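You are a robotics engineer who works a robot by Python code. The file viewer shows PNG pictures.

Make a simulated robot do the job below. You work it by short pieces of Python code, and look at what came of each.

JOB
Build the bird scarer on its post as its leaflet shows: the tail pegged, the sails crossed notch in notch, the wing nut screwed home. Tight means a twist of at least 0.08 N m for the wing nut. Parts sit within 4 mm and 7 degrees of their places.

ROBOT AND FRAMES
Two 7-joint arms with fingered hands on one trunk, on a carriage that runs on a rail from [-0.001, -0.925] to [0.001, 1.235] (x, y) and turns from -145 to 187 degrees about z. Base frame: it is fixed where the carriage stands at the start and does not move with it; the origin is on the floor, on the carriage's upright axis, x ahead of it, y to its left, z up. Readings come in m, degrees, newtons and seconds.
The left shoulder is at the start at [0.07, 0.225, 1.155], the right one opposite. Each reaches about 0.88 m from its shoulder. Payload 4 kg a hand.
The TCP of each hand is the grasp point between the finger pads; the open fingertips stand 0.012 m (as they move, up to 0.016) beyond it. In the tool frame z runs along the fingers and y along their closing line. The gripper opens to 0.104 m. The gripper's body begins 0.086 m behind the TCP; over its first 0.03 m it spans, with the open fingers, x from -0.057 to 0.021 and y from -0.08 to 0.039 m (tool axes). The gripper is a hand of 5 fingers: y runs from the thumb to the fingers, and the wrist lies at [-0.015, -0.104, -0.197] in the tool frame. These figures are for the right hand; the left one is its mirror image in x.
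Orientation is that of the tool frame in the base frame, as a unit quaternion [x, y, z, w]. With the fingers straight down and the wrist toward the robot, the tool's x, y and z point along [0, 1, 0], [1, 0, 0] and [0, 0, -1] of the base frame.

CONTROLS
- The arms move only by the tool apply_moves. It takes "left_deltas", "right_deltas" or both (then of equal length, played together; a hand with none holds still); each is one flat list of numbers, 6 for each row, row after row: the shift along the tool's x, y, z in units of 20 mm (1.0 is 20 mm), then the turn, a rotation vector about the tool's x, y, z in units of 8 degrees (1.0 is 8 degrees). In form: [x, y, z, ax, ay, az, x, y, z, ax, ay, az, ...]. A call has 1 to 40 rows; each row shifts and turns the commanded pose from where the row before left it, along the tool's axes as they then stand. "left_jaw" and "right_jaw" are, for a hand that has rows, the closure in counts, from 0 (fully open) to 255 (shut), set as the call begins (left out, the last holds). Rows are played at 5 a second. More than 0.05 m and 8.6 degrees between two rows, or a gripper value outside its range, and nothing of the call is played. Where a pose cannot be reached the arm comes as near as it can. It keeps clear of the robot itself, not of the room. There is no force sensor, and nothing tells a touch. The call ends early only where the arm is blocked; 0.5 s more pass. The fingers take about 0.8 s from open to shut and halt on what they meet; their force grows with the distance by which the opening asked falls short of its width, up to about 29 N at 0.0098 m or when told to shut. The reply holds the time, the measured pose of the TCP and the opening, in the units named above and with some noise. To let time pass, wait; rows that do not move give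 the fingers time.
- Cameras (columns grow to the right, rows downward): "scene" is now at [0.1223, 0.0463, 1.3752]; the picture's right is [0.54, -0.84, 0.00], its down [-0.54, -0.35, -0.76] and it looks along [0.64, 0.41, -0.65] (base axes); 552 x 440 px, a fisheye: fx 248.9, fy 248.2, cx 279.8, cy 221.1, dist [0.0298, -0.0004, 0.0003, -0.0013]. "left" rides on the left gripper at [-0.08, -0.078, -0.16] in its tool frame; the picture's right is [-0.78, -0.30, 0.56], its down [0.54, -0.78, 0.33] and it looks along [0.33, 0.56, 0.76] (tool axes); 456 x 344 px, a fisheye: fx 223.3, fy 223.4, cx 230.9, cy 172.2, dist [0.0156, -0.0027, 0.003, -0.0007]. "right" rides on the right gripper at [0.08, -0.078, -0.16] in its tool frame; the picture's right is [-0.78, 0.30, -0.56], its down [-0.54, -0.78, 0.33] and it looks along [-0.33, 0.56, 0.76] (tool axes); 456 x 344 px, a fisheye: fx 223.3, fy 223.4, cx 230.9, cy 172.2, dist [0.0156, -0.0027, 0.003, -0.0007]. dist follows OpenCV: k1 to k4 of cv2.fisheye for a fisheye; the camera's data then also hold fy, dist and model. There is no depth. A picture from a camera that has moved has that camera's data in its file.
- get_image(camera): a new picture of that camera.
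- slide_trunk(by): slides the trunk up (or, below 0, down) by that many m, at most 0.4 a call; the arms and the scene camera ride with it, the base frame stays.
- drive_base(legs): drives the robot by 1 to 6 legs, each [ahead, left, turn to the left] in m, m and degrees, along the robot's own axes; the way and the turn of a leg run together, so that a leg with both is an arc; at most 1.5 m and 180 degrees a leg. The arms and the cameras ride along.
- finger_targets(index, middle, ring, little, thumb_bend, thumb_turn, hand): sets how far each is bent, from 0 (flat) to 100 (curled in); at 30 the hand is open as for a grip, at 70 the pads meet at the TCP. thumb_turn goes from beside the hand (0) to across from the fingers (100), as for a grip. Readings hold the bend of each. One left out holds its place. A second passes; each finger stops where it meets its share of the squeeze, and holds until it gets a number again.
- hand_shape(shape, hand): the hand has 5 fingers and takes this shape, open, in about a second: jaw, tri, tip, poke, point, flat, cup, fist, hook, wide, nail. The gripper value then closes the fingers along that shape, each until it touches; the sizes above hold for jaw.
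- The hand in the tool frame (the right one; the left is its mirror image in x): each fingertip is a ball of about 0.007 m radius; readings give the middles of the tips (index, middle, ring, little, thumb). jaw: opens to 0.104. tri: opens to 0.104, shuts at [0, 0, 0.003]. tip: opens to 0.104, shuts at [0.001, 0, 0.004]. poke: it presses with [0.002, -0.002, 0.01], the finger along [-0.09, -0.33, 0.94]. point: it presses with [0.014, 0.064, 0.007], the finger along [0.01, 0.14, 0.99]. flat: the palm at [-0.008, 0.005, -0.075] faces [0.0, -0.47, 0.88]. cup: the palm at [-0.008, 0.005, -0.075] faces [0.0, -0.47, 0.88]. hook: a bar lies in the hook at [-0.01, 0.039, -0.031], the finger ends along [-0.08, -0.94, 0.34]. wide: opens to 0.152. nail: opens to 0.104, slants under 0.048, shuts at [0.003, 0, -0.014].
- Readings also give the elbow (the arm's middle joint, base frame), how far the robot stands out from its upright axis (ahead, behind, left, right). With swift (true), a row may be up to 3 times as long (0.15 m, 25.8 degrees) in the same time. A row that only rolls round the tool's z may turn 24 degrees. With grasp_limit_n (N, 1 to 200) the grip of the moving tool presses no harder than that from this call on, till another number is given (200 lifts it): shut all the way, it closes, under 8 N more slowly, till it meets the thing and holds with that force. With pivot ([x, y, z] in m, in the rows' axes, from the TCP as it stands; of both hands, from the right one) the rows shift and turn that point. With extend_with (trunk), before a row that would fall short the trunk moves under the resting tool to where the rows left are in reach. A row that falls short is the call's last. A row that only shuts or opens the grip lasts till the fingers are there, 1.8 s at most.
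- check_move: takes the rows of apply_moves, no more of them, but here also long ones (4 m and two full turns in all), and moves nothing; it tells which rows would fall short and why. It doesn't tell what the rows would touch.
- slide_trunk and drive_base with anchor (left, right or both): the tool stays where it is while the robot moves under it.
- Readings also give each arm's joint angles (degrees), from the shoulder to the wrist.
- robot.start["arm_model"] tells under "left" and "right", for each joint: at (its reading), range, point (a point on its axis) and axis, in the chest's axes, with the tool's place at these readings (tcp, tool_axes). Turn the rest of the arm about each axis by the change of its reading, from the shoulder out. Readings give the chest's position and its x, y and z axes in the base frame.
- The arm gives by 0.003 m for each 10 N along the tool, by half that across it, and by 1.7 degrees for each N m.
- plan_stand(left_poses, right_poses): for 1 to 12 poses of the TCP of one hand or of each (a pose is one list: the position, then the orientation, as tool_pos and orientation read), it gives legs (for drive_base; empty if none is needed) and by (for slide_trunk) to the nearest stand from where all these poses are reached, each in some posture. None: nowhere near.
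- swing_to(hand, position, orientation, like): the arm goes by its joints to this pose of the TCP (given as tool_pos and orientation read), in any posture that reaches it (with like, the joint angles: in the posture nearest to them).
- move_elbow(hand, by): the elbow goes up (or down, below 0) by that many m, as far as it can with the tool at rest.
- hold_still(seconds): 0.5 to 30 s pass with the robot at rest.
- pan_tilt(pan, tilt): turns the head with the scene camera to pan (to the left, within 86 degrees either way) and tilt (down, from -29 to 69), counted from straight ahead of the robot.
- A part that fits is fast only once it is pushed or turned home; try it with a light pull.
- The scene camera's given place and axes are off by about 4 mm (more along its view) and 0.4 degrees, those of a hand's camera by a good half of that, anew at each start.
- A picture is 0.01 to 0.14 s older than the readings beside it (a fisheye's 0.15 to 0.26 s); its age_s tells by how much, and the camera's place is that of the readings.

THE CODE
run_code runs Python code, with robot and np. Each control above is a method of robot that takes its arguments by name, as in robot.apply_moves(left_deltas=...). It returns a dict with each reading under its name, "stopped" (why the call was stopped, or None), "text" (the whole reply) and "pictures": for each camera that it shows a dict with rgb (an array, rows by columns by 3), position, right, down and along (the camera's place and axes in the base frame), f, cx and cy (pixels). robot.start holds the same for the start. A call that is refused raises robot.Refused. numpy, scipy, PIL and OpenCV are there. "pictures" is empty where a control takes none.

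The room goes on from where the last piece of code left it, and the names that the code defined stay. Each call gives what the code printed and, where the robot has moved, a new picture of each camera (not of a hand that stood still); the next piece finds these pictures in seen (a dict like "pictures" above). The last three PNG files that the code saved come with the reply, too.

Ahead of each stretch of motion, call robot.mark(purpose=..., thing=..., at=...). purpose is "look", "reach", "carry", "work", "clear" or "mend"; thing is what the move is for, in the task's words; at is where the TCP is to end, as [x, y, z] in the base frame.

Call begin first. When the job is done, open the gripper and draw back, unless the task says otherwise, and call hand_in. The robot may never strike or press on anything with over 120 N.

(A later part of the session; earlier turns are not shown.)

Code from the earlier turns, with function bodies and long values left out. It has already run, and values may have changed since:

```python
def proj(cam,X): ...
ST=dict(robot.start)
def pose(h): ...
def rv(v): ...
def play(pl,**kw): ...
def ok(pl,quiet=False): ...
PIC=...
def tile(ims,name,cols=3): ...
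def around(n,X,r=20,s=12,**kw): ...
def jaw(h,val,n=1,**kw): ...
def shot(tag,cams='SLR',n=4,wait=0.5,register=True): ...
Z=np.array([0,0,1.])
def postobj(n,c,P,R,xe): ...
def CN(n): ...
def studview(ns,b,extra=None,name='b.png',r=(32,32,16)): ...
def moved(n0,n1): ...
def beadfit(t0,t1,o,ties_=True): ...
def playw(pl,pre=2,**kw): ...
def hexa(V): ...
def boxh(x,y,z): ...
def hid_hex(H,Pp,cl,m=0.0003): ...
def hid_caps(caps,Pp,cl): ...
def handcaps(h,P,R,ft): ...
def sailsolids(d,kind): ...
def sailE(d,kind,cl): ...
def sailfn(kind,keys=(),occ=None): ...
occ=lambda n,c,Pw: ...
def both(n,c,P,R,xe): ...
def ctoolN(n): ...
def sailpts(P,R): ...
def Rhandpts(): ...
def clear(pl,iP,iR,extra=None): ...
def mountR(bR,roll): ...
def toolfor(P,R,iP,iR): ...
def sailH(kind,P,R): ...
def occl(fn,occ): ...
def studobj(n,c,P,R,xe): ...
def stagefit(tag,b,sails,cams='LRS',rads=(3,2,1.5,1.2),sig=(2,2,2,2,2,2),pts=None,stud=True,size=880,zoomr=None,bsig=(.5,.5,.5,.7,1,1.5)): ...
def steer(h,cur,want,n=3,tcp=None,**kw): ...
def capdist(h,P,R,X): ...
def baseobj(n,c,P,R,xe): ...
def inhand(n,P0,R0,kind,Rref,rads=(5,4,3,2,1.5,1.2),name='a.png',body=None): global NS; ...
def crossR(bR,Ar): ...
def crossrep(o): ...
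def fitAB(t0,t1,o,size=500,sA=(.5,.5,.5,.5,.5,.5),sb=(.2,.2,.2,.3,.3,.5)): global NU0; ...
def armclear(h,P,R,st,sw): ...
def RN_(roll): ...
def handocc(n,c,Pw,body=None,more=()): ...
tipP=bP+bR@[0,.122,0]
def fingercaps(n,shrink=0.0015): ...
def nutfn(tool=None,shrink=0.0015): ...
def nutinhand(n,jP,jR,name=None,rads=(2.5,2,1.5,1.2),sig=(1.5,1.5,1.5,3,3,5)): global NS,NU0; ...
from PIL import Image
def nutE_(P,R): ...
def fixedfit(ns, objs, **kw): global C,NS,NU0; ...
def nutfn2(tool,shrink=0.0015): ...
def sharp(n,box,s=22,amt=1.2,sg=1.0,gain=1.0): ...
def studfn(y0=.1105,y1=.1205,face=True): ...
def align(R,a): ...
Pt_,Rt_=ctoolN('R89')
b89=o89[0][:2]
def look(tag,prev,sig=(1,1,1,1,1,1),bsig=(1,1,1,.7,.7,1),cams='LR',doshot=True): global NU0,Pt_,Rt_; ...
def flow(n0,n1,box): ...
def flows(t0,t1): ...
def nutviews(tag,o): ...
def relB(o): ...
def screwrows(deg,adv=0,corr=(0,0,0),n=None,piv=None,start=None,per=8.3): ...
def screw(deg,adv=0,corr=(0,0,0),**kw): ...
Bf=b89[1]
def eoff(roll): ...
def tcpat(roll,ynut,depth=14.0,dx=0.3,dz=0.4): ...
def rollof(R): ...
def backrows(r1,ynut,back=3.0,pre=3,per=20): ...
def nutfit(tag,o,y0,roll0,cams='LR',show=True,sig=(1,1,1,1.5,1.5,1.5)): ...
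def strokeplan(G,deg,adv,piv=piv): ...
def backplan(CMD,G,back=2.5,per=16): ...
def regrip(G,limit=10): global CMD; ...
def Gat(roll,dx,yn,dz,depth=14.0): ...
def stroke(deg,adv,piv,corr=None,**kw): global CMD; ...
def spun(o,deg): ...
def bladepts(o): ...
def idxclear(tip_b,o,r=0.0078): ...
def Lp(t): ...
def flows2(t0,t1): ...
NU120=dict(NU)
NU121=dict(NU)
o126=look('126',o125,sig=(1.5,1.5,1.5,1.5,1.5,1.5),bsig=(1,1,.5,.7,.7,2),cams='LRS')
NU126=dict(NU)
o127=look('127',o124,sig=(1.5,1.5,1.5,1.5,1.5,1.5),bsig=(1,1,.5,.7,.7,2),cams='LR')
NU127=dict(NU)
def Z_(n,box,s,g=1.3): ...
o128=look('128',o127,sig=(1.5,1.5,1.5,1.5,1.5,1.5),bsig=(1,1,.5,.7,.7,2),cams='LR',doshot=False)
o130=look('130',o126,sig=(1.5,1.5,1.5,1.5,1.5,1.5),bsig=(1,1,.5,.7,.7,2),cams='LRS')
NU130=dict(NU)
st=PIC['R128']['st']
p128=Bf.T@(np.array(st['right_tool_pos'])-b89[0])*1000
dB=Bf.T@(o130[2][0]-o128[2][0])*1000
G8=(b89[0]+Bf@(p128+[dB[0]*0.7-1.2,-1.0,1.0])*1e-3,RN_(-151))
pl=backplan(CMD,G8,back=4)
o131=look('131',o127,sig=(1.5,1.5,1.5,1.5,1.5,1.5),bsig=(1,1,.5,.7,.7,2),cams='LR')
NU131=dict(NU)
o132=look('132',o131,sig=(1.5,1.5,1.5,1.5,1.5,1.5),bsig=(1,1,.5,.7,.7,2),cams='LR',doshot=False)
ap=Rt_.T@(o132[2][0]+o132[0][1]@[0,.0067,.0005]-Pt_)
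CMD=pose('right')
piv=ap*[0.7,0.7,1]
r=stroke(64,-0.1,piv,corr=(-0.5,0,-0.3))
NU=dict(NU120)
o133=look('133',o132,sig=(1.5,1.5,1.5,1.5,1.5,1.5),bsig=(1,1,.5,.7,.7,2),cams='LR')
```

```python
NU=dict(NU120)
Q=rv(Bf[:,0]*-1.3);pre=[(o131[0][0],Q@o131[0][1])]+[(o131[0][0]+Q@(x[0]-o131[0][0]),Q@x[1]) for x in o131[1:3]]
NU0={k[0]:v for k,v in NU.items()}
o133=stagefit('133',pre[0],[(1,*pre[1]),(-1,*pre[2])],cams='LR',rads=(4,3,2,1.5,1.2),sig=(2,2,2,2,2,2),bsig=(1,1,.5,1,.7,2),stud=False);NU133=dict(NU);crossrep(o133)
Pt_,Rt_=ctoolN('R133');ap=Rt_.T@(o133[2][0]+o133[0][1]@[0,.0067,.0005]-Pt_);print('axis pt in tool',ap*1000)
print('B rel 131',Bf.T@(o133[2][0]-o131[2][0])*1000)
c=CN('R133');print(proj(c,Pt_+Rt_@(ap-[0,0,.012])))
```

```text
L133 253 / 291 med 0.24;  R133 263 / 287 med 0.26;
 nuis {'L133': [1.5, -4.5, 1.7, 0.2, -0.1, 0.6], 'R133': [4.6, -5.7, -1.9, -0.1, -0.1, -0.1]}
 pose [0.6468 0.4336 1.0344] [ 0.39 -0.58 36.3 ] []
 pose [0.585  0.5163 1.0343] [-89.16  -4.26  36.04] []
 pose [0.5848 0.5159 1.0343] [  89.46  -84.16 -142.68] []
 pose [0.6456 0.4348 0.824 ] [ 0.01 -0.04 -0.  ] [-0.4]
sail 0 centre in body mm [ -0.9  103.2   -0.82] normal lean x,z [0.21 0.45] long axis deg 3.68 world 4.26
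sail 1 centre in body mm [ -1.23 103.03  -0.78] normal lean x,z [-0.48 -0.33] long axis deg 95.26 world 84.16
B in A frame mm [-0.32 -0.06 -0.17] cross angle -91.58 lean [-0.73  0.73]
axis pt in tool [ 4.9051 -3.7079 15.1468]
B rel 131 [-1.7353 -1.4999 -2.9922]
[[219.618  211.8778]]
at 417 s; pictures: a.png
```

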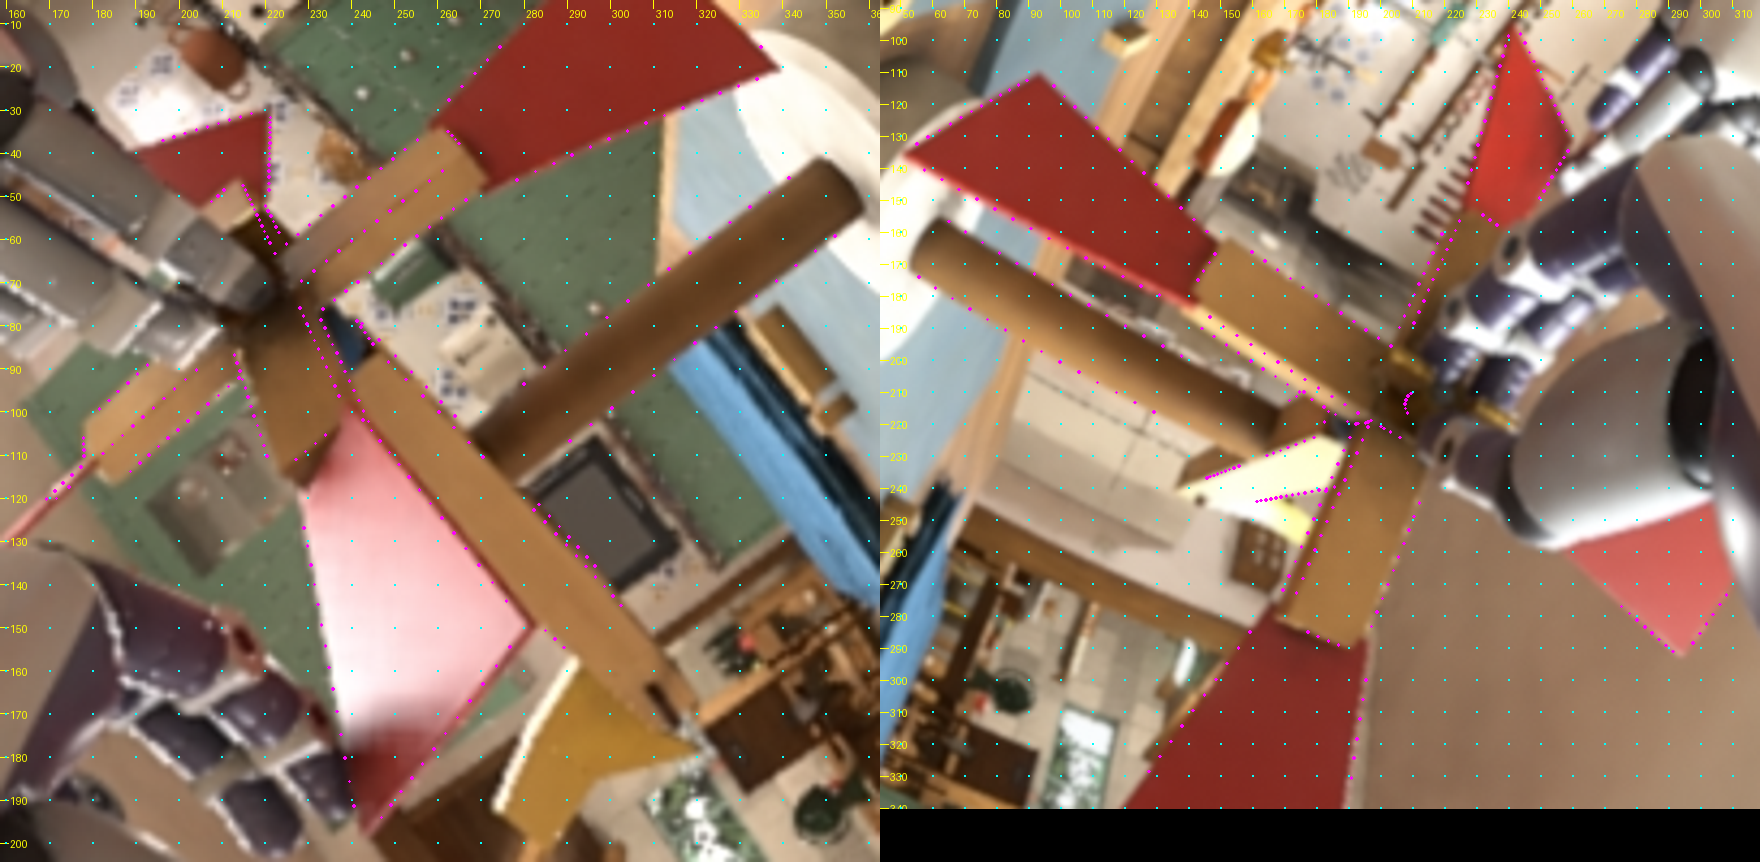

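```python
piv=np.array([5.0,-3.0,15.2])*1e-3
r=stroke(56,-0.3,piv,corr=(0.8,0,1.6))
NU=dict(NU121)
o134=look('134',o131,sig=(1.5,1.5,1.5,1.5,1.5,1.5),bsig=(1,1,.5,.7,.7,2),cams='LRS');NU134=dict(NU);crossrep(o134)
flows2('131','134');print('axis pt in tool',Rt_.T@(o134[2][0]+o134[0][1]@[0,.0067,.0005]-Pt_)*1000)
tile([around('L134',tipP,r=30,s=14),around('R134',tipP,r=34,s=12,gain=1.6)],'a.png',2)
```

```text
right at [0.5749 0.5263 1.0423] err mm [ 0.4 -1.  -0.6] deg [ 0.1 -0.2 -0.5] w 0.0059 q [ 33.  14. -34.  87. -87. -38.  64.]
None 418.9 [[8.9, 8.8, 4.5], [-9.3, 6.1, 3.5], [0.4, -12.2, 2.6]]
L134 31 [-0.01 -0.22 -0.12 -0.02  0.01 -0.04] [0.98 0.77 0.99 0.04 0.05 0.04]
R134 99 [ 0.07  0.31  0.04  0.    0.03 -0.1 ] [0.97 0.78 0.96 0.04 0.03 0.04]
S134 997 [-1.58  0.96  0.26  0.11  0.02 -0.07] [0.48 0.19 0.35 0.01 0.02 0.01]
  L134 266 / 299 med 0.28;  R134 215 / 243 med 0.25;  S134 201 / 209 med 0.2;
 nuis {'L134': [2.6, -6.0, 3.3, 0.3, -0.1, 0.2], 'R134': [3.9, -6.0, -0.5, -0.1, -0.1, 0.0], 'S134': [2.1, -0.8, -0.3, -0.0, -0.0, 0.0]}
 pose [0.6459 0.4328 1.0345] [ 1.62 -0.27 35.81] []
 pose [0.5854 0.5151 1.0369] [-88.71  -3.2   35.82] []
 pose [0.5852 0.5157 1.0367] [  72.59  -85.32 -125.71] []
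 pose [0.647  0.4352 0.824 ] [0.   0.01 0.  ] [-0.4]
sail 0 centre in body mm [ -0.92 102.1   -0.49] normal lean x,z [-0.08 -0.33] long axis deg 2.93 world 3.2
sail 1 centre in body mm [ -0.76 102.73  -0.74] normal lean x,z [-1.12 -0.21] long axis deg 94.17 world 85.32
part in body frame mm [ -4.68 109.82   0.51] axis lean deg (x,z) [1.07 4.37]
body moved (in its frame) tip mm [-1.36 -0.61 -0.78]
B in A frame mm [0.14 0.25 0.63] cross angle -91.24 lean [-1.04 -0.17]
[('lower blade', array([0.38, 1.83], dtype=float32)), ('far blade', array([-0.08,  0.89], dtype=float32)), ('post', array([0.35, 0.43], dtype=float32)), ('bg2', array([ 0.08, -0.12], dtype=float32))]
axis pt in tool [ 4.6207 -3.3406 14.5366]
at 419 s; pictures: scene, right, a.png
```

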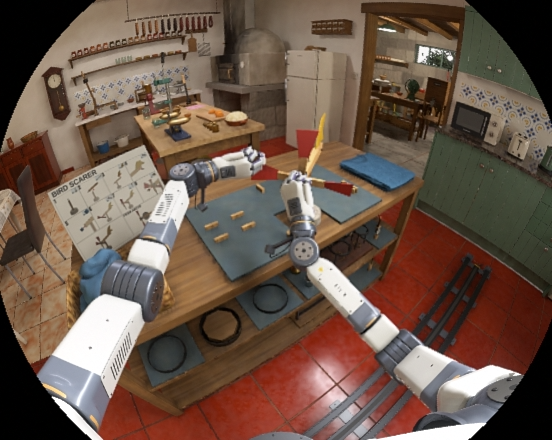

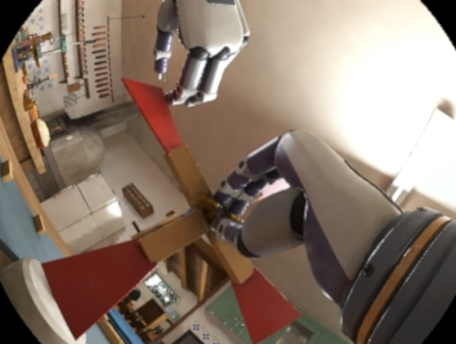

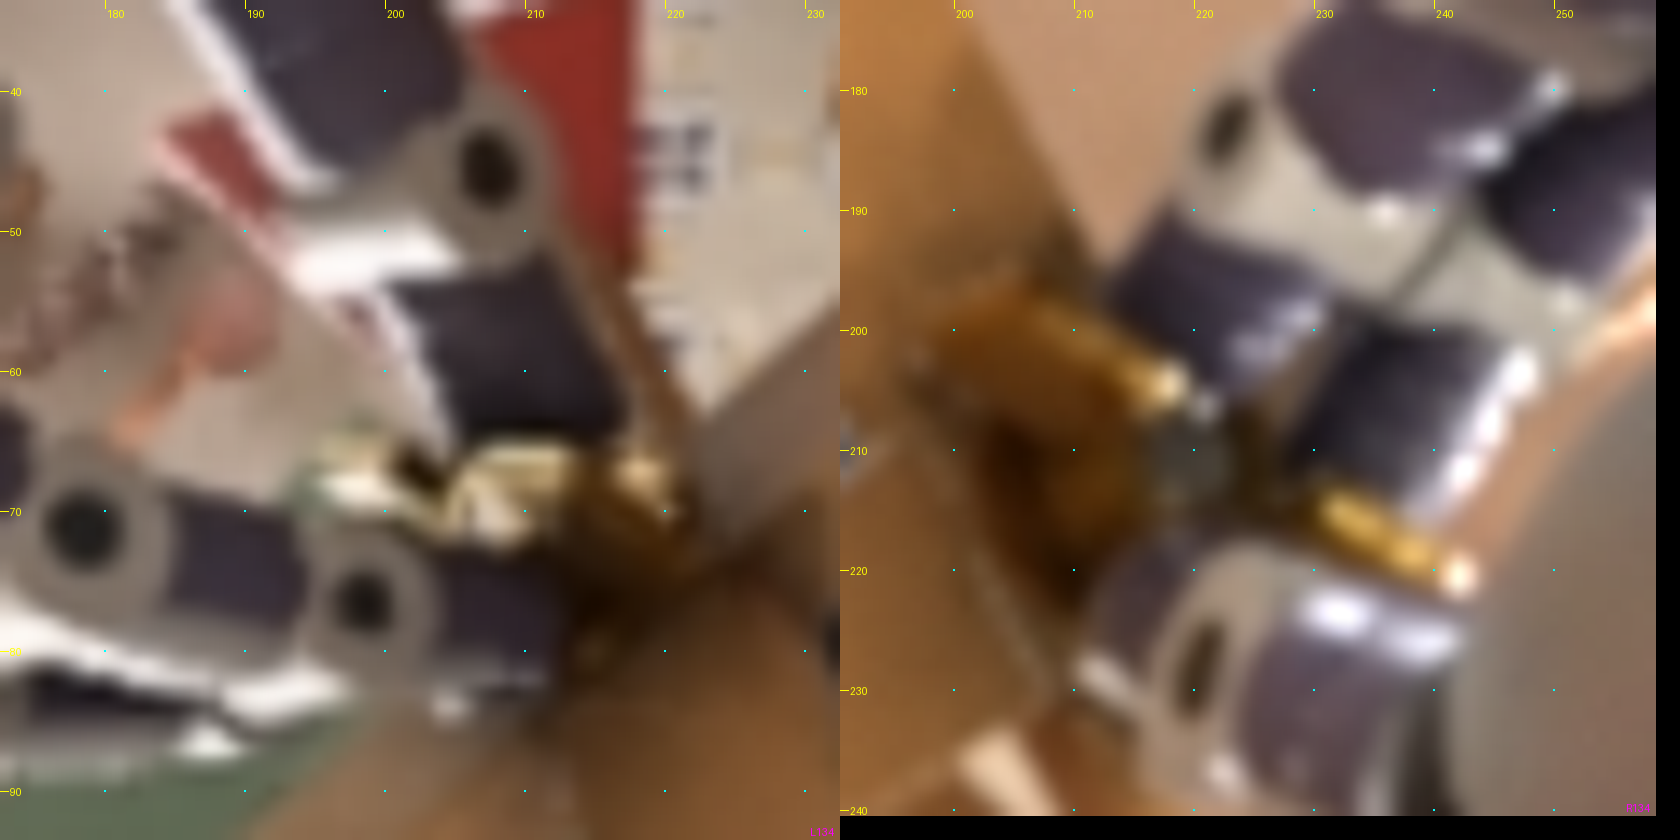

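```python
piv=np.array([4.7,-3.0,14.8])*1e-3
r=stroke(64,-0.1,piv,corr=(0.3,0,-0.6))
NU=dict(NU130)
o135=look('135',o134,sig=(1.5,1.5,1.5,1.5,1.5,1.5),bsig=(1,1,.5,.7,.7,2),cams='LRS');NU135=dict(NU);crossrep(o135)
flows2('134','135');print('axis pt in tool',Rt_.T@(o135[2][0]+o135[0][1]@[0,.0067,.0005]-Pt_)*1000)
tile([around('L135',tipP,r=30,s=14),around('R135',tipP,r=34,s=12,gain=1.6)],'a.png',2)
```

```text
right at [0.5722 0.5247 1.0371] err mm [ 0.  -1.3 -0.2] deg [-0.2  0.  -0.2] w 0.006 q [ 41.  -2. -36.  64. -96. -78. 124.]
None 421.7 [[8.4, 6.1, 3.1], [-8.1, 9.8, 3.9], [-3.2, -12.7, 2.1]]
L135 38 [-0.17 -0.62 -0.1   0.01 -0.04  0.03] [0.98 0.84 0.99 0.04 0.05 0.04]
R135 0 [0. 0. 0. 0. 0. 0.] [1.   1.   1.   0.06 0.06 0.06]
S135 1059 [-1.25  0.76 -0.13  0.08  0.01 -0.06] [0.48 0.19 0.32 0.01 0.02 0.01]
  L135 249 / 270 med 0.27;  R135 225 / 255 med 0.23;  S135 246 / 255 med 0.19;
 nuis {'L135': [1.9, -5.6, 2.1, 0.1, -0.3, 0.3], 'R135': [4.7, -4.6, -1.3, -0.0, -0.1, 0.1], 'S135': [1.7, -0.5, -1.0, 0.0, -0.0, 0.0]}
 pose [0.6467 0.4327 1.0347] [ 0.38 -1.32 36.06] []
 pose [0.5859 0.5132 1.0348] [-90.33  -4.21  36.78] []
 pose [0.585  0.5151 1.0342] [  87.8   -84.67 -140.35] []
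 pose [0.6464 0.435  0.824 ] [ 0.01 -0.02 -0.  ] [-0.4]
sail 0 centre in body mm [ -1.76 100.91  -0.54] normal lean x,z [-0.71 -0.7 ] long axis deg 2.89 world 4.21
sail 1 centre in body mm [ -1.38 102.97  -1.15] normal lean x,z [-1.39 -0.15] long axis deg 94.0 world 84.67
part in body frame mm [ -4.68 110.08  -0.51] axis lean deg (x,z) [-2.79  3.76]
body moved (in its frame) tip mm [ 0.01 -0.59 -2.39]
B in A frame mm [0.37 0.6  2.07] cross angle -91.11 lean [-0.65 -0.58]
[('lower blade', array([0.36, 2.78], dtype=float32)), ('far blade', array([-0.38, -0.89], dtype=float32)), ('post', array([ 0.03, -0.02], dtype=float32)), ('bg2', array([0.04, 0.04], dtype=float32))]
axis pt in tool [ 3.6183 -6.5729 14.5486]
at 422 s; pictures: scene, right, a.png
```

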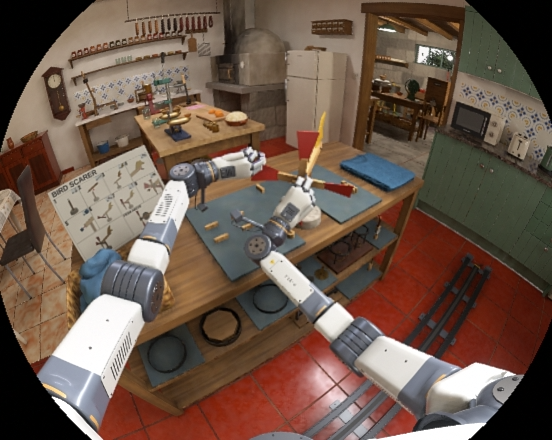

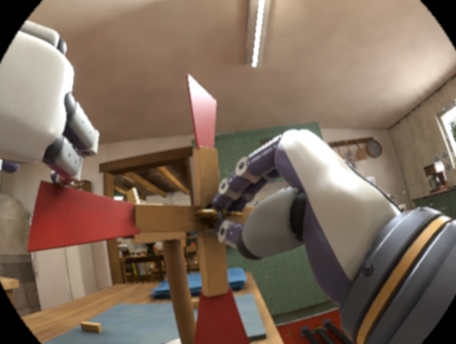

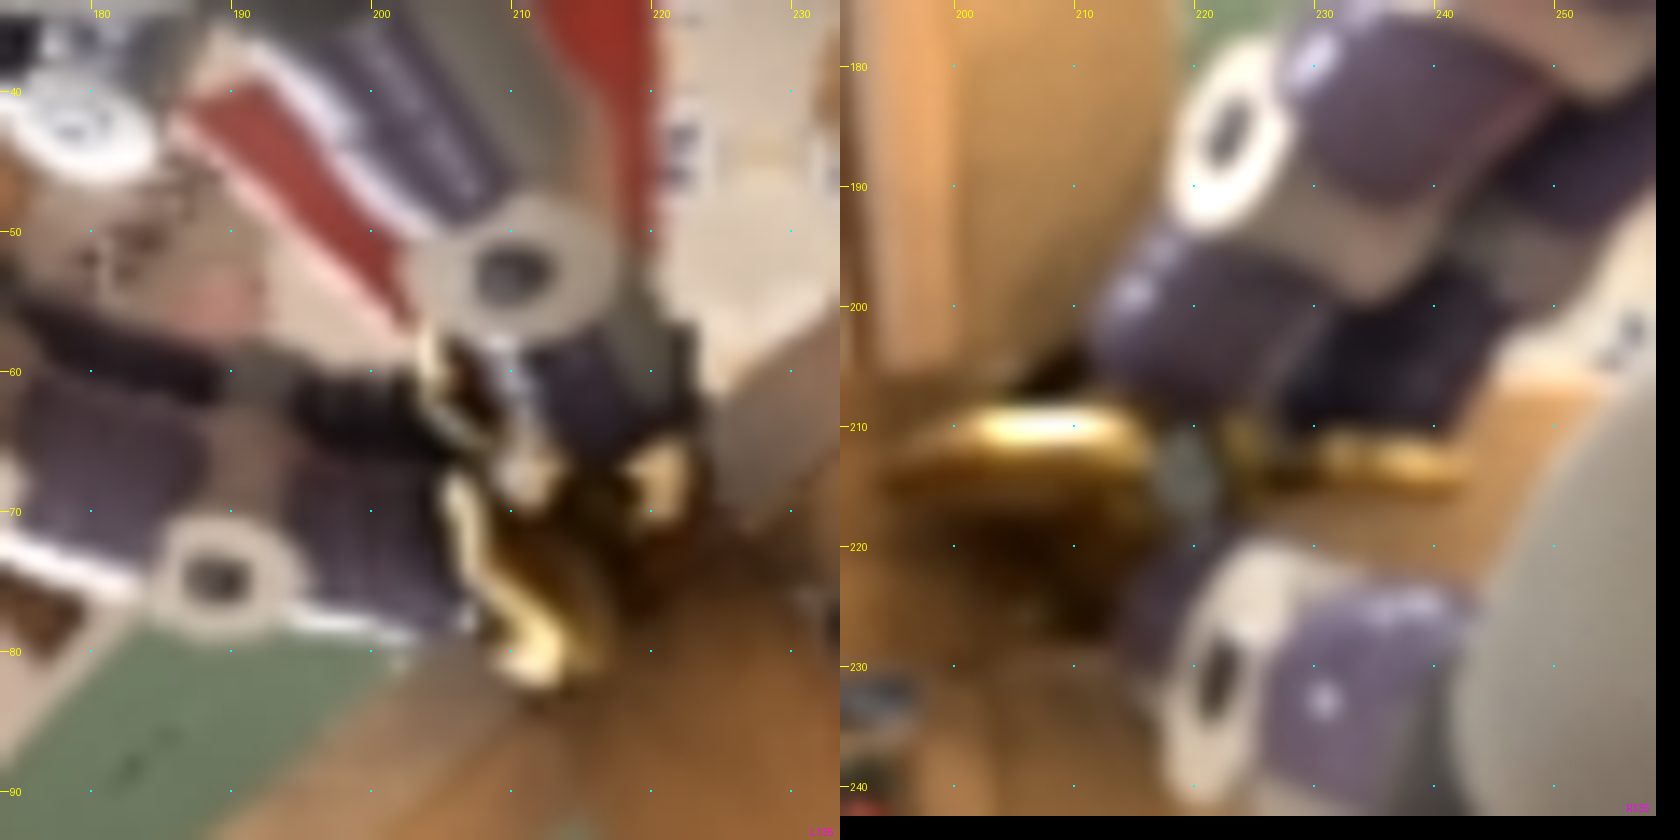

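```python
n135=nutfit('135',o135,6.5,7)
print('tool roll',rollof(pose('right')[1]),ST['right_bend'])
Image.fromarray(np.clip(PIC['S135']['rgb'],0,255).astype(np.uint8)).crop((230,95,380,245)).resize((900,900),Image.LANCZOS).save('a.png')
```

```text
L135 75 / 98 med 0.55;  R135 62 / 101 med 0.4;
 nuis {'L135': [0.0, 0.0, 0.2, -0.0, 0.0, -0.0], 'R135': [0.0, -0.0, -0.2, 0.0, 0.0, 0.0]}
 pose [0.582  0.5211 1.0354] [-87.21  -3.27  39.33] []
nut from B centre [1.14 6.63 1.06] lean [-3.4  2.5] wing roll 3.1 | in tool [ 4.9 -6.7 14.6] [  2.5   3.8 -29.8]
tool roll 32.88993649617389 [71.0, 68.0, 100.0, 100.0, 65.0, 100.0]
at 422 s; pictures: b.png, a.png
```

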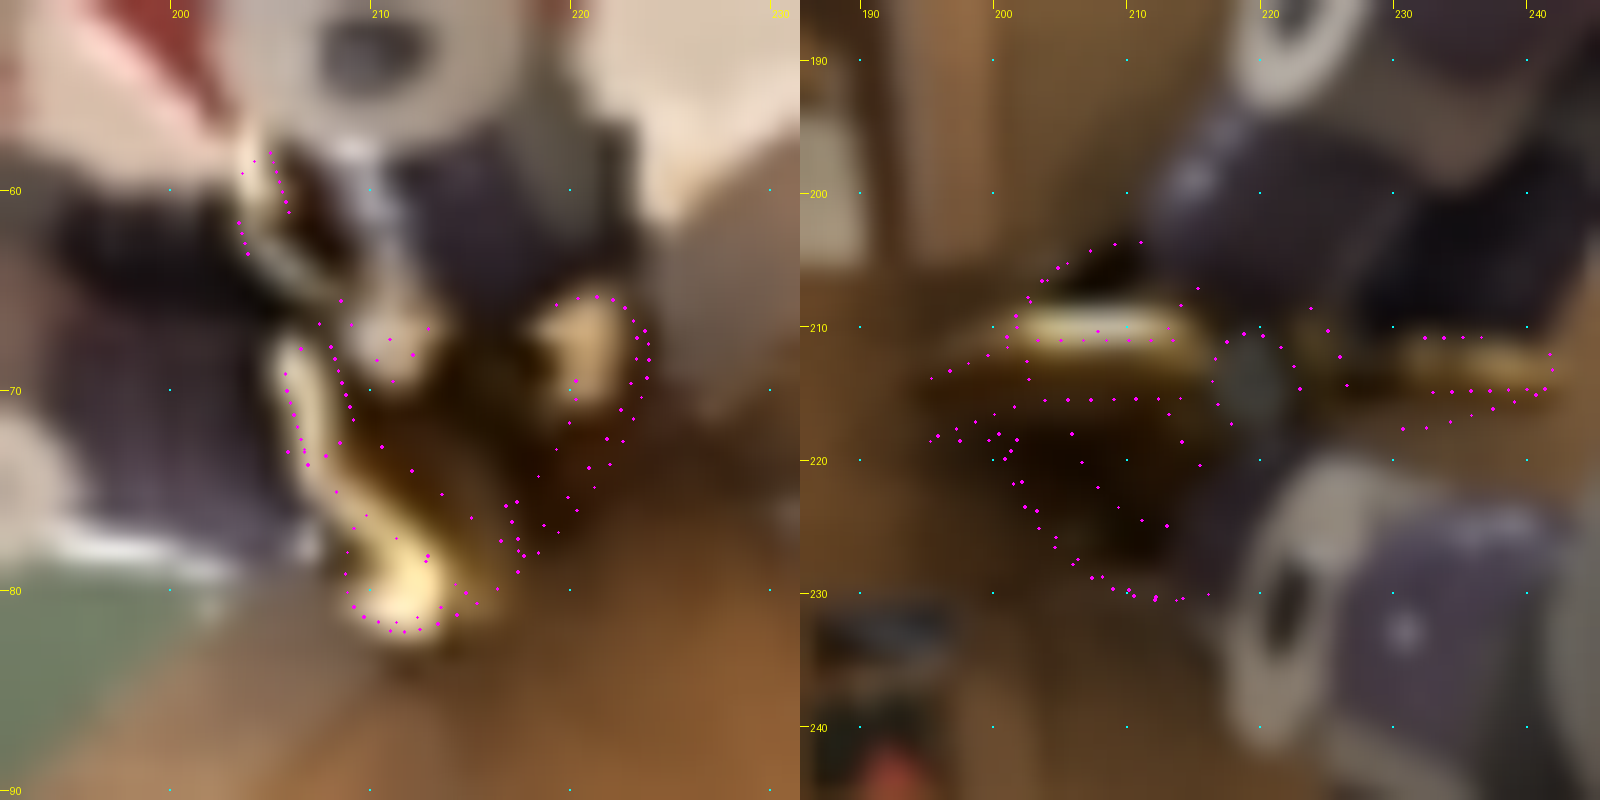

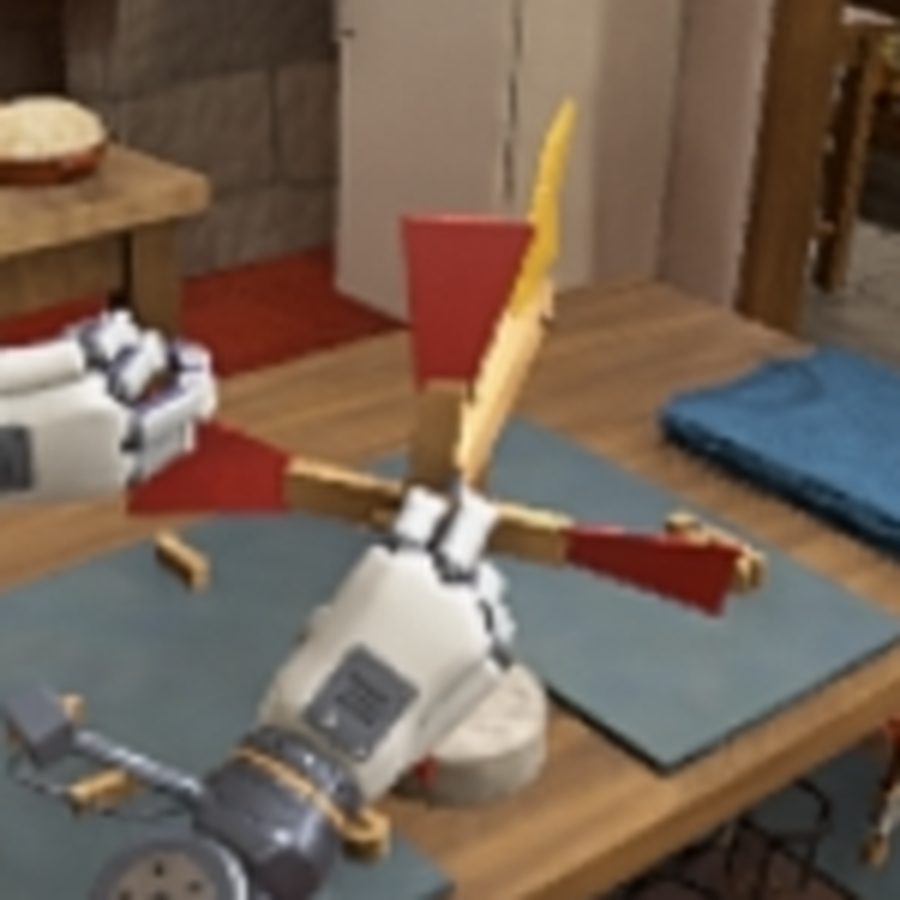

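```python
piv=np.array([4.3,-6.3,14.6])*1e-3
pl={'right':tuple(np.array(v) for v in screwrows(8,-0.2,Bf@np.array([0,0,2.2]),n=4,piv=piv,start=CMD)['right'])};assert ok(pl,True)
robot.mark(purpose='work',thing='wing nut',at=pl['right'][0][-1].tolist())
r=playw(pl,pre=1,right_jaw=255,grasp_limit_n=20);CMD=tuple(v[-1] for v in pl['right']);print(r['stopped'],np.round(np.array(ST['right_fingertips'])[[0,1,4]]*1000,1).tolist())
NU=dict(NU135)
o136=look('136',o134,sig=(1.5,1.5,1.5,1.5,1.5,1.5),bsig=(1,1,.5,1,1,2),cams='LRS');NU136=dict(NU);crossrep(o136)
flows2('135','136');print('axis pt in tool',Rt_.T@(o136[2][0]+o136[0][1]@[0,.0067,.0005]-Pt_)*1000)
Image.open('a.png').save('c.png')
n136=nutfit('136',o136,6.5,10)
tile([around('L136',tipP,r=30,s=14),around('R136',tipP,r=34,s=12,gain=1.6)],'a.png',2)
```

```text
right at [0.5717 0.5232 1.0352] err mm [-0.  -2.7 -3.3] deg [-0.1  0.2  0. ] w 0.0023 q [ 45.  -1. -41.  62. -88. -86. 129.] t 423.6
None [[9.2, 4.9, 3.3], [-10.3, -4.9, -3.3], [1.7, 1.7, -1.0]]
L136 36 [ 0.21 -1.32 -0.46 -0.02 -0.02  0.  ] [0.95 0.7  0.9  0.04 0.05 0.04]
R136 0 [0. 0. 0. 0. 0. 0.] [1.   1.   1.   0.06 0.06 0.06]
S136 1049 [-1.29  0.95 -0.38  0.1   0.02 -0.06] [0.46 0.18 0.33 0.01 0.02 0.01]
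  L136 173 / 286 med 0.42;  R136 95 / 255 med 0.32;  S136 200 / 258 med 0.21;
 nuis {'L136': [3.7, 2.1, 2.2, 0.0, -0.1, 0.4], 'R136': [4.2, -0.4, -0.3, -0.1, 0.0, 0.1], 'S136': [1.3, -1.3, 2.6, -0.1, -0.1, -0.0]}
 pose [0.6463 0.4324 1.0349] [ 1.82  1.07 31.87] []
 pose [0.5868 0.5161 1.0376] [-87.71  -1.59  38.92] []
 pose [0.5853 0.512  1.0392] [  83.49  -85.46 -134.55] []
 pose [0.6462 0.4357 0.824 ] [-0.01  0.06 -0.  ] [-0.7]
sail 0 centre in body mm [ -6.36 102.53  -0.65] normal lean x,z [-7.13  0.35] long axis deg 2.44 world 1.59
sail 1 centre in body mm [-9.83 99.94  1.04] normal lean x,z [-7.08 -1.42] long axis deg 95.47 world 85.46
part in body frame mm [-14.07 104.99  -2.04] axis lean deg (x,z) [-7.29  1.45]
body moved (in its frame) tip mm [ 8.51 -0.85  0.75]
B in A frame mm [-3.69 -1.86 -2.12] cross angle -92.92 lean [-0.03  1.77]
[('lower blade', array([-0.1 , -8.21], dtype=float32)), ('far blade', array([-29.03,  -8.64], dtype=float32)), ('post', array([0.27, 0.42], dtype=float32)), ('bg2', array([-0.07, -0.02], dtype=float32))]
axis pt in tool [ 6.4918 -4.9685 12.7938]
  L136 60 / 88 med 0.36;  R136 50 / 84 med 0.41;
 nuis {'L136': [0.0, -0.0, -0.1, 0.0, -0.0, 0.0], 'R136': [0.0, -0.0, 0.1, -0.0, -0.0, 0.0]}
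 pose [0.5824 0.5164 1.0388] [-93.04 -18.85  30.73] []
nut from B centre [-0.16  5.17 -0.59] lean [ 2.2 -4.6] wing roll 18.8 | in tool [ 5.6 -5.6 14.3] [ -6.5  -2.4 -22.3]
at 427 s; pictures: scene, right, c.png, b.png, a.png
```

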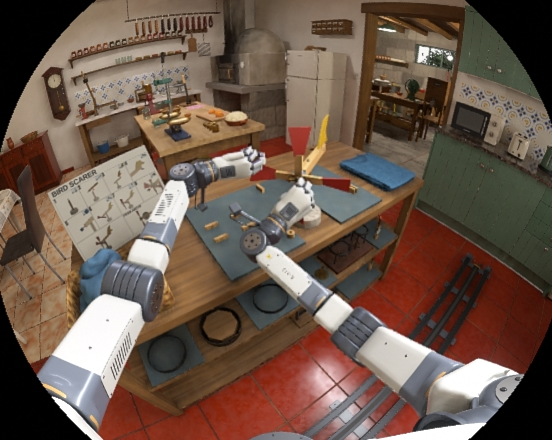

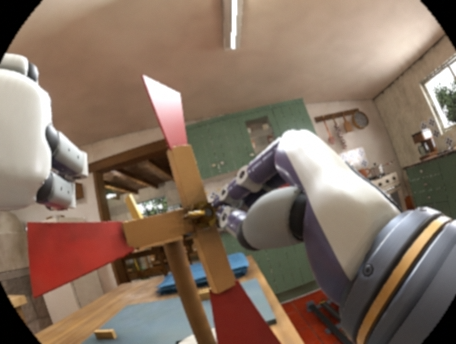

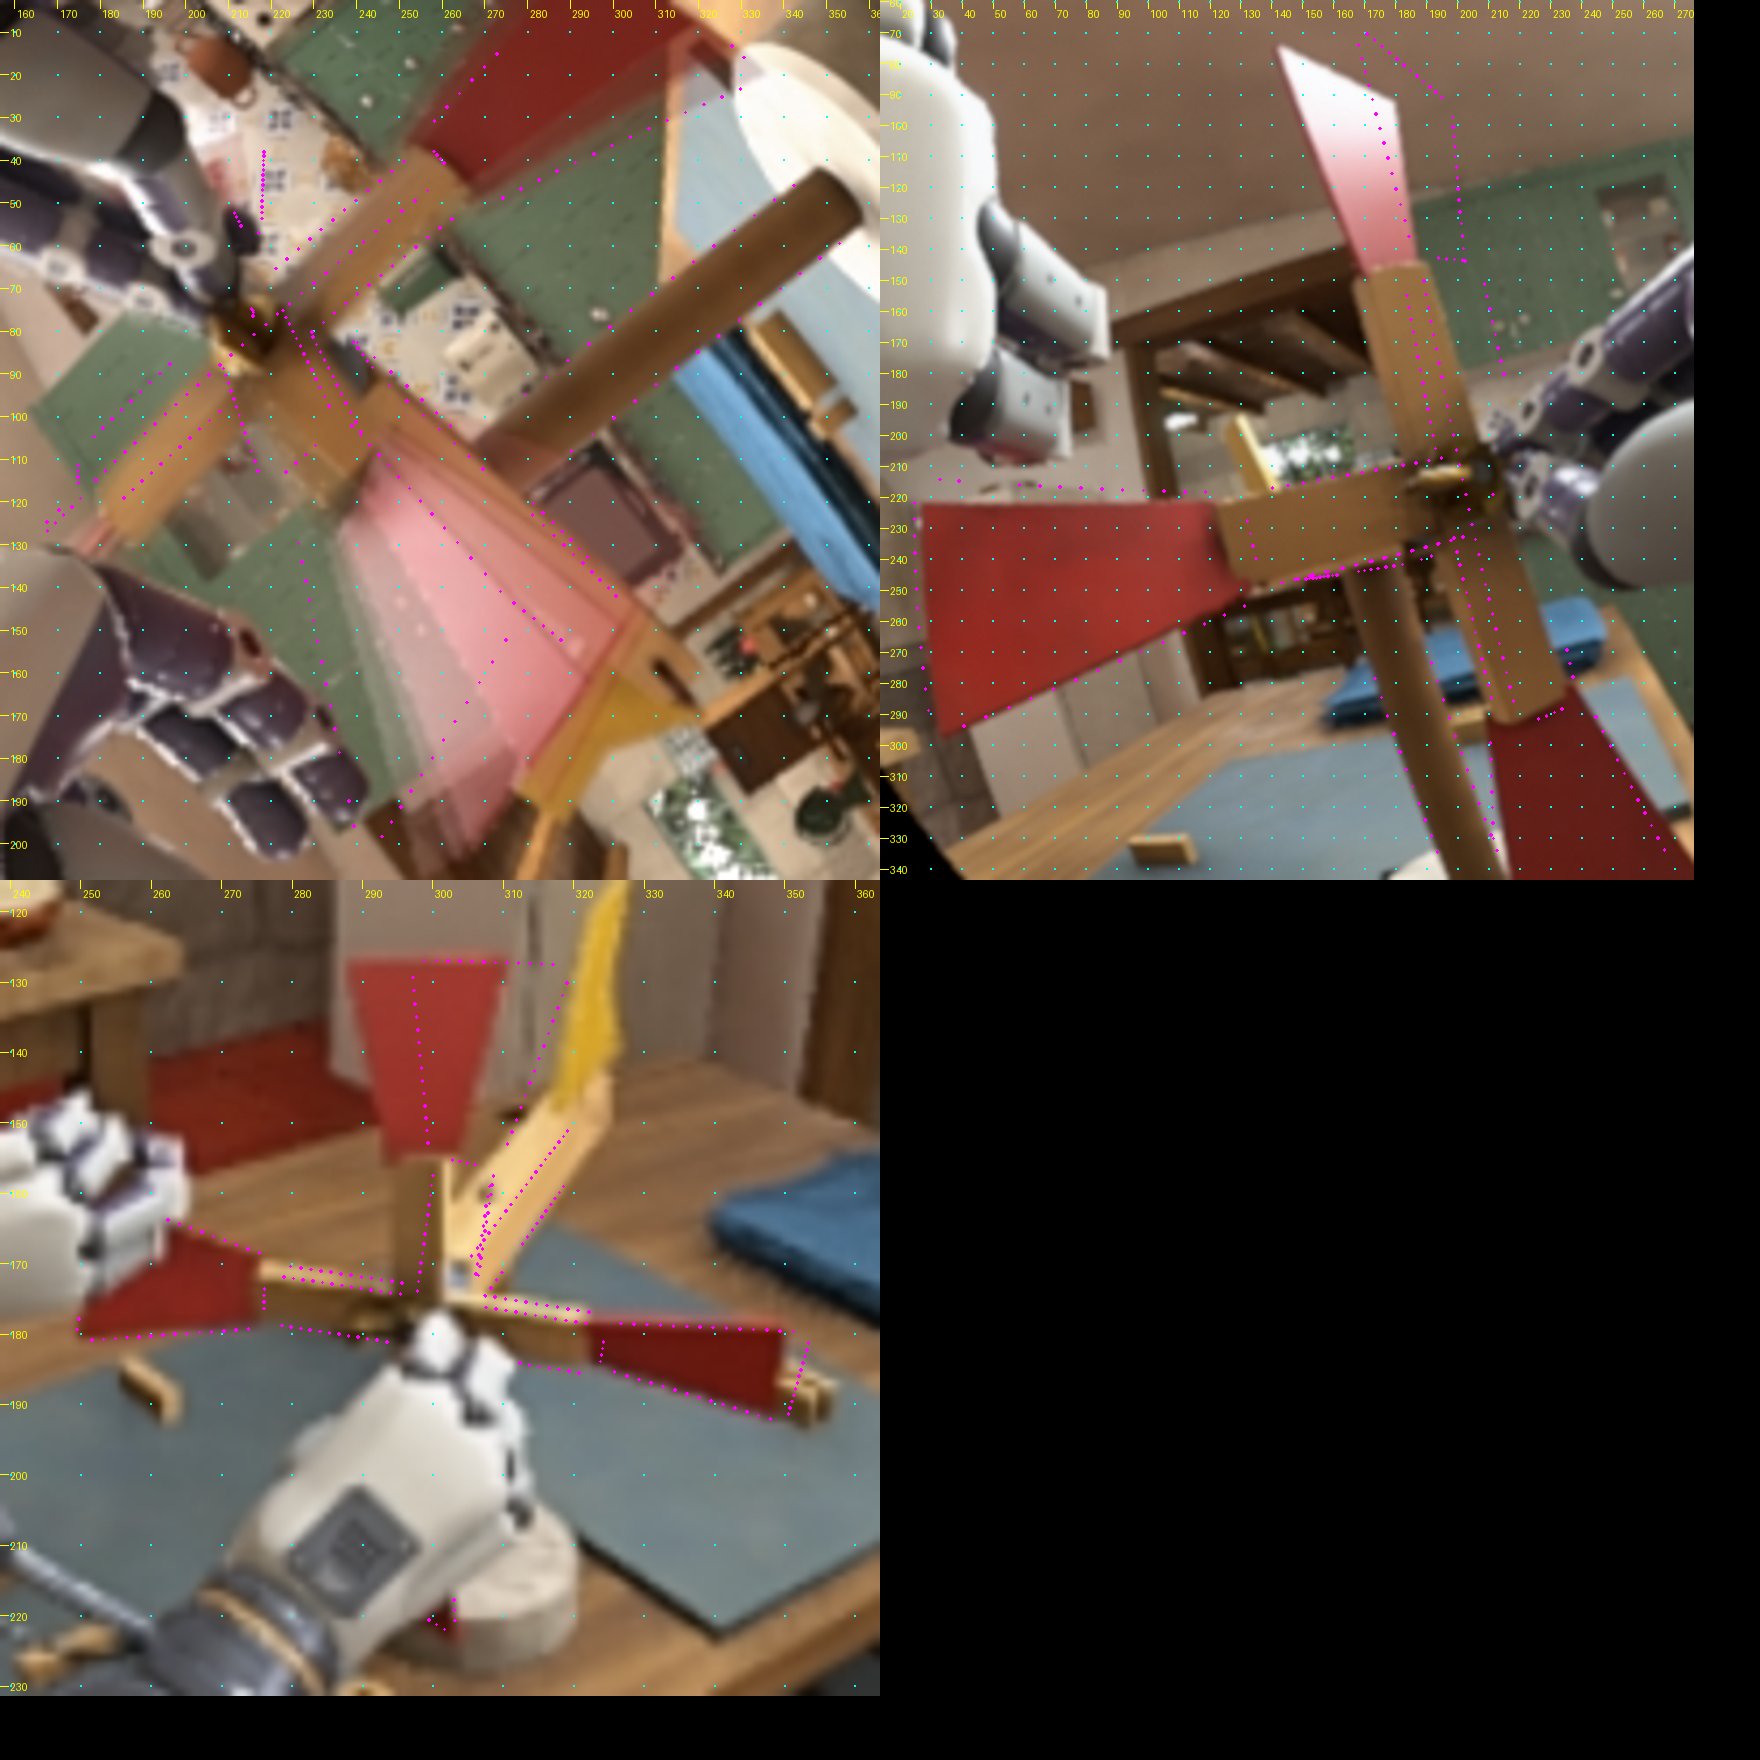

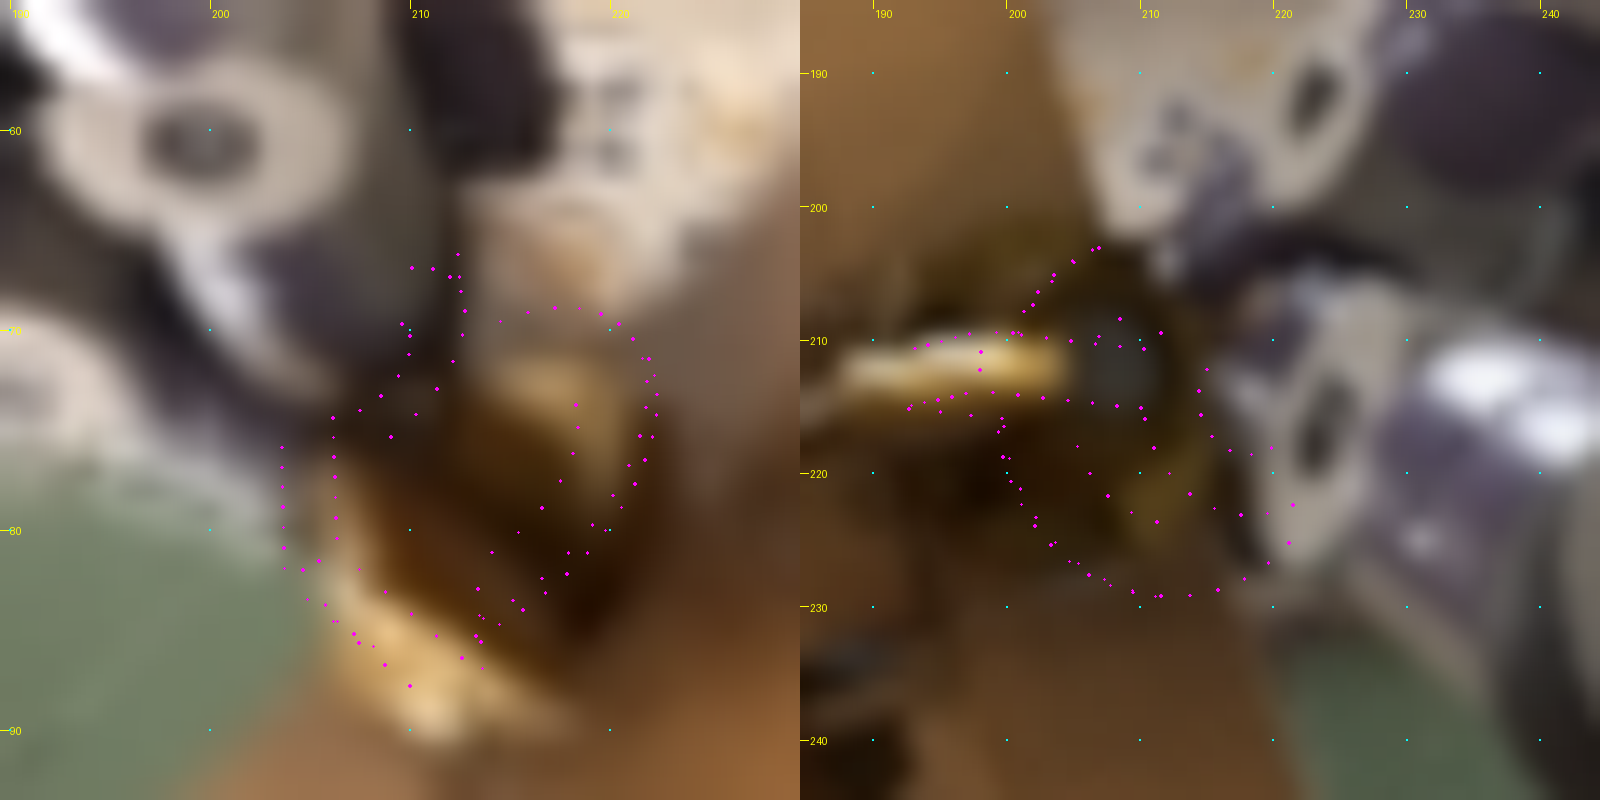

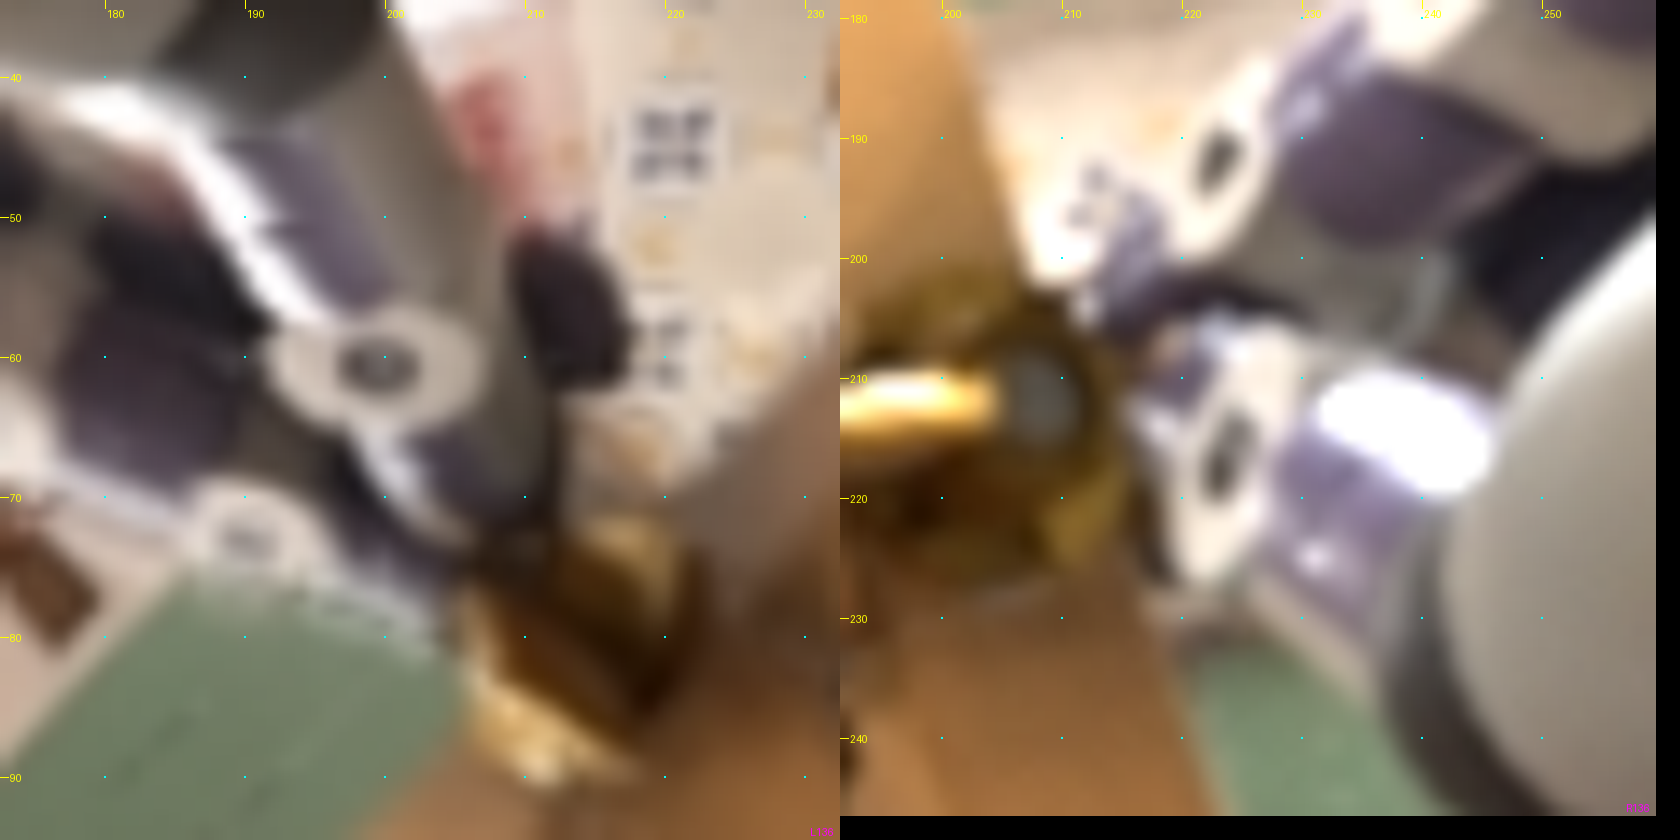

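```python
shot('137','LRS',wait=0)
ims=[Image.fromarray(np.clip(PIC['L137']['rgb'],0,255).astype(np.uint8)).crop((130,0,400,230)).resize((945,805),Image.LANCZOS),Image.fromarray(np.clip(PIC['R137']['rgb']*1.2,0,255).astype(np.uint8)).crop((10,60,340,344)).resize((935,805),Image.LANCZOS),Image.fromarray(np.clip(PIC['S137']['rgb'],0,255).astype(np.uint8)).crop((230,95,380,245)).resize((900,900),Image.LANCZOS)]
tile(ims,'b.png',2);print(ST['right_fingertips'],ST['right_gripper_width'])
def swiv(o,deg):
    Q=rv(Z*deg);c=o[0][0];return [(c+Q@(x[0]-c),Q@x[1]) for x in o[:3]]
NU=dict(NU135);NU0={k[0]:v for k,v in NU.items()}
pre=spun(swiv(o134,-5),-8)
o137=stagefit('137',pre[0],[(1,*pre[1]),(-1,*pre[2])],cams='LRS',rads=(6,4,3,2,1.5,1.2),sig=(4,4,4,4,4,4),bsig=(1,1,.5,1.5,1.5,4),stud=False,size=660);NU137=dict(NU);crossrep(o137)
```

```text
L137 30 [ 0.17 -0.3  -0.08 -0.04  0.    0.02] [0.98 0.67 0.98 0.04 0.05 0.04]
R137 0 [0. 0. 0. 0. 0. 0.] [1.   1.   1.   0.06 0.06 0.06]
S137 984 [-1.63  1.07  0.01  0.11  0.02 -0.06] [0.48 0.2  0.34 0.01 0.02 0.01]
[[0.0115, 0.0021, 0.0031], [-0.0089, -0.006, -0.0008], [-0.0253, -0.0039, -0.066], [-0.0371, -0.0049, -0.0707], [0.0034, -0.0009, -0.0004]] 0.0
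Traceback (most recent call last):
  File "code231", line 8, in <module>
    o137=stagefit('137',pre[0],[(1,*pre[1]),(-1,*pre[2])],cams='LRS',rads=(6,4,3,2,1.5,1.2),sig=(4,4,4,4,4,4),bsig=(1,1,.5,1.5,1.5,4),stud=False,size=660);NU137=dict(NU);crossrep(o137)
  File "code26", line 45, in efit
    s=least_squares(f,x,x_scale=sig);x=s.x
  File "code26", line 40, in f
    d=((proj(cams[n],cat(model(y,n,cams[n]))[0])-e)*nn).sum(1)[g]/0.4
        ~~~~~~~~~~~~~~~~~~~~~~~~~~~~~~~~~~~~~~~~^~
ValueError: operands could not be broadcast together with shapes (244,2) (243,2)
at 427 s; pictures: b.png
```

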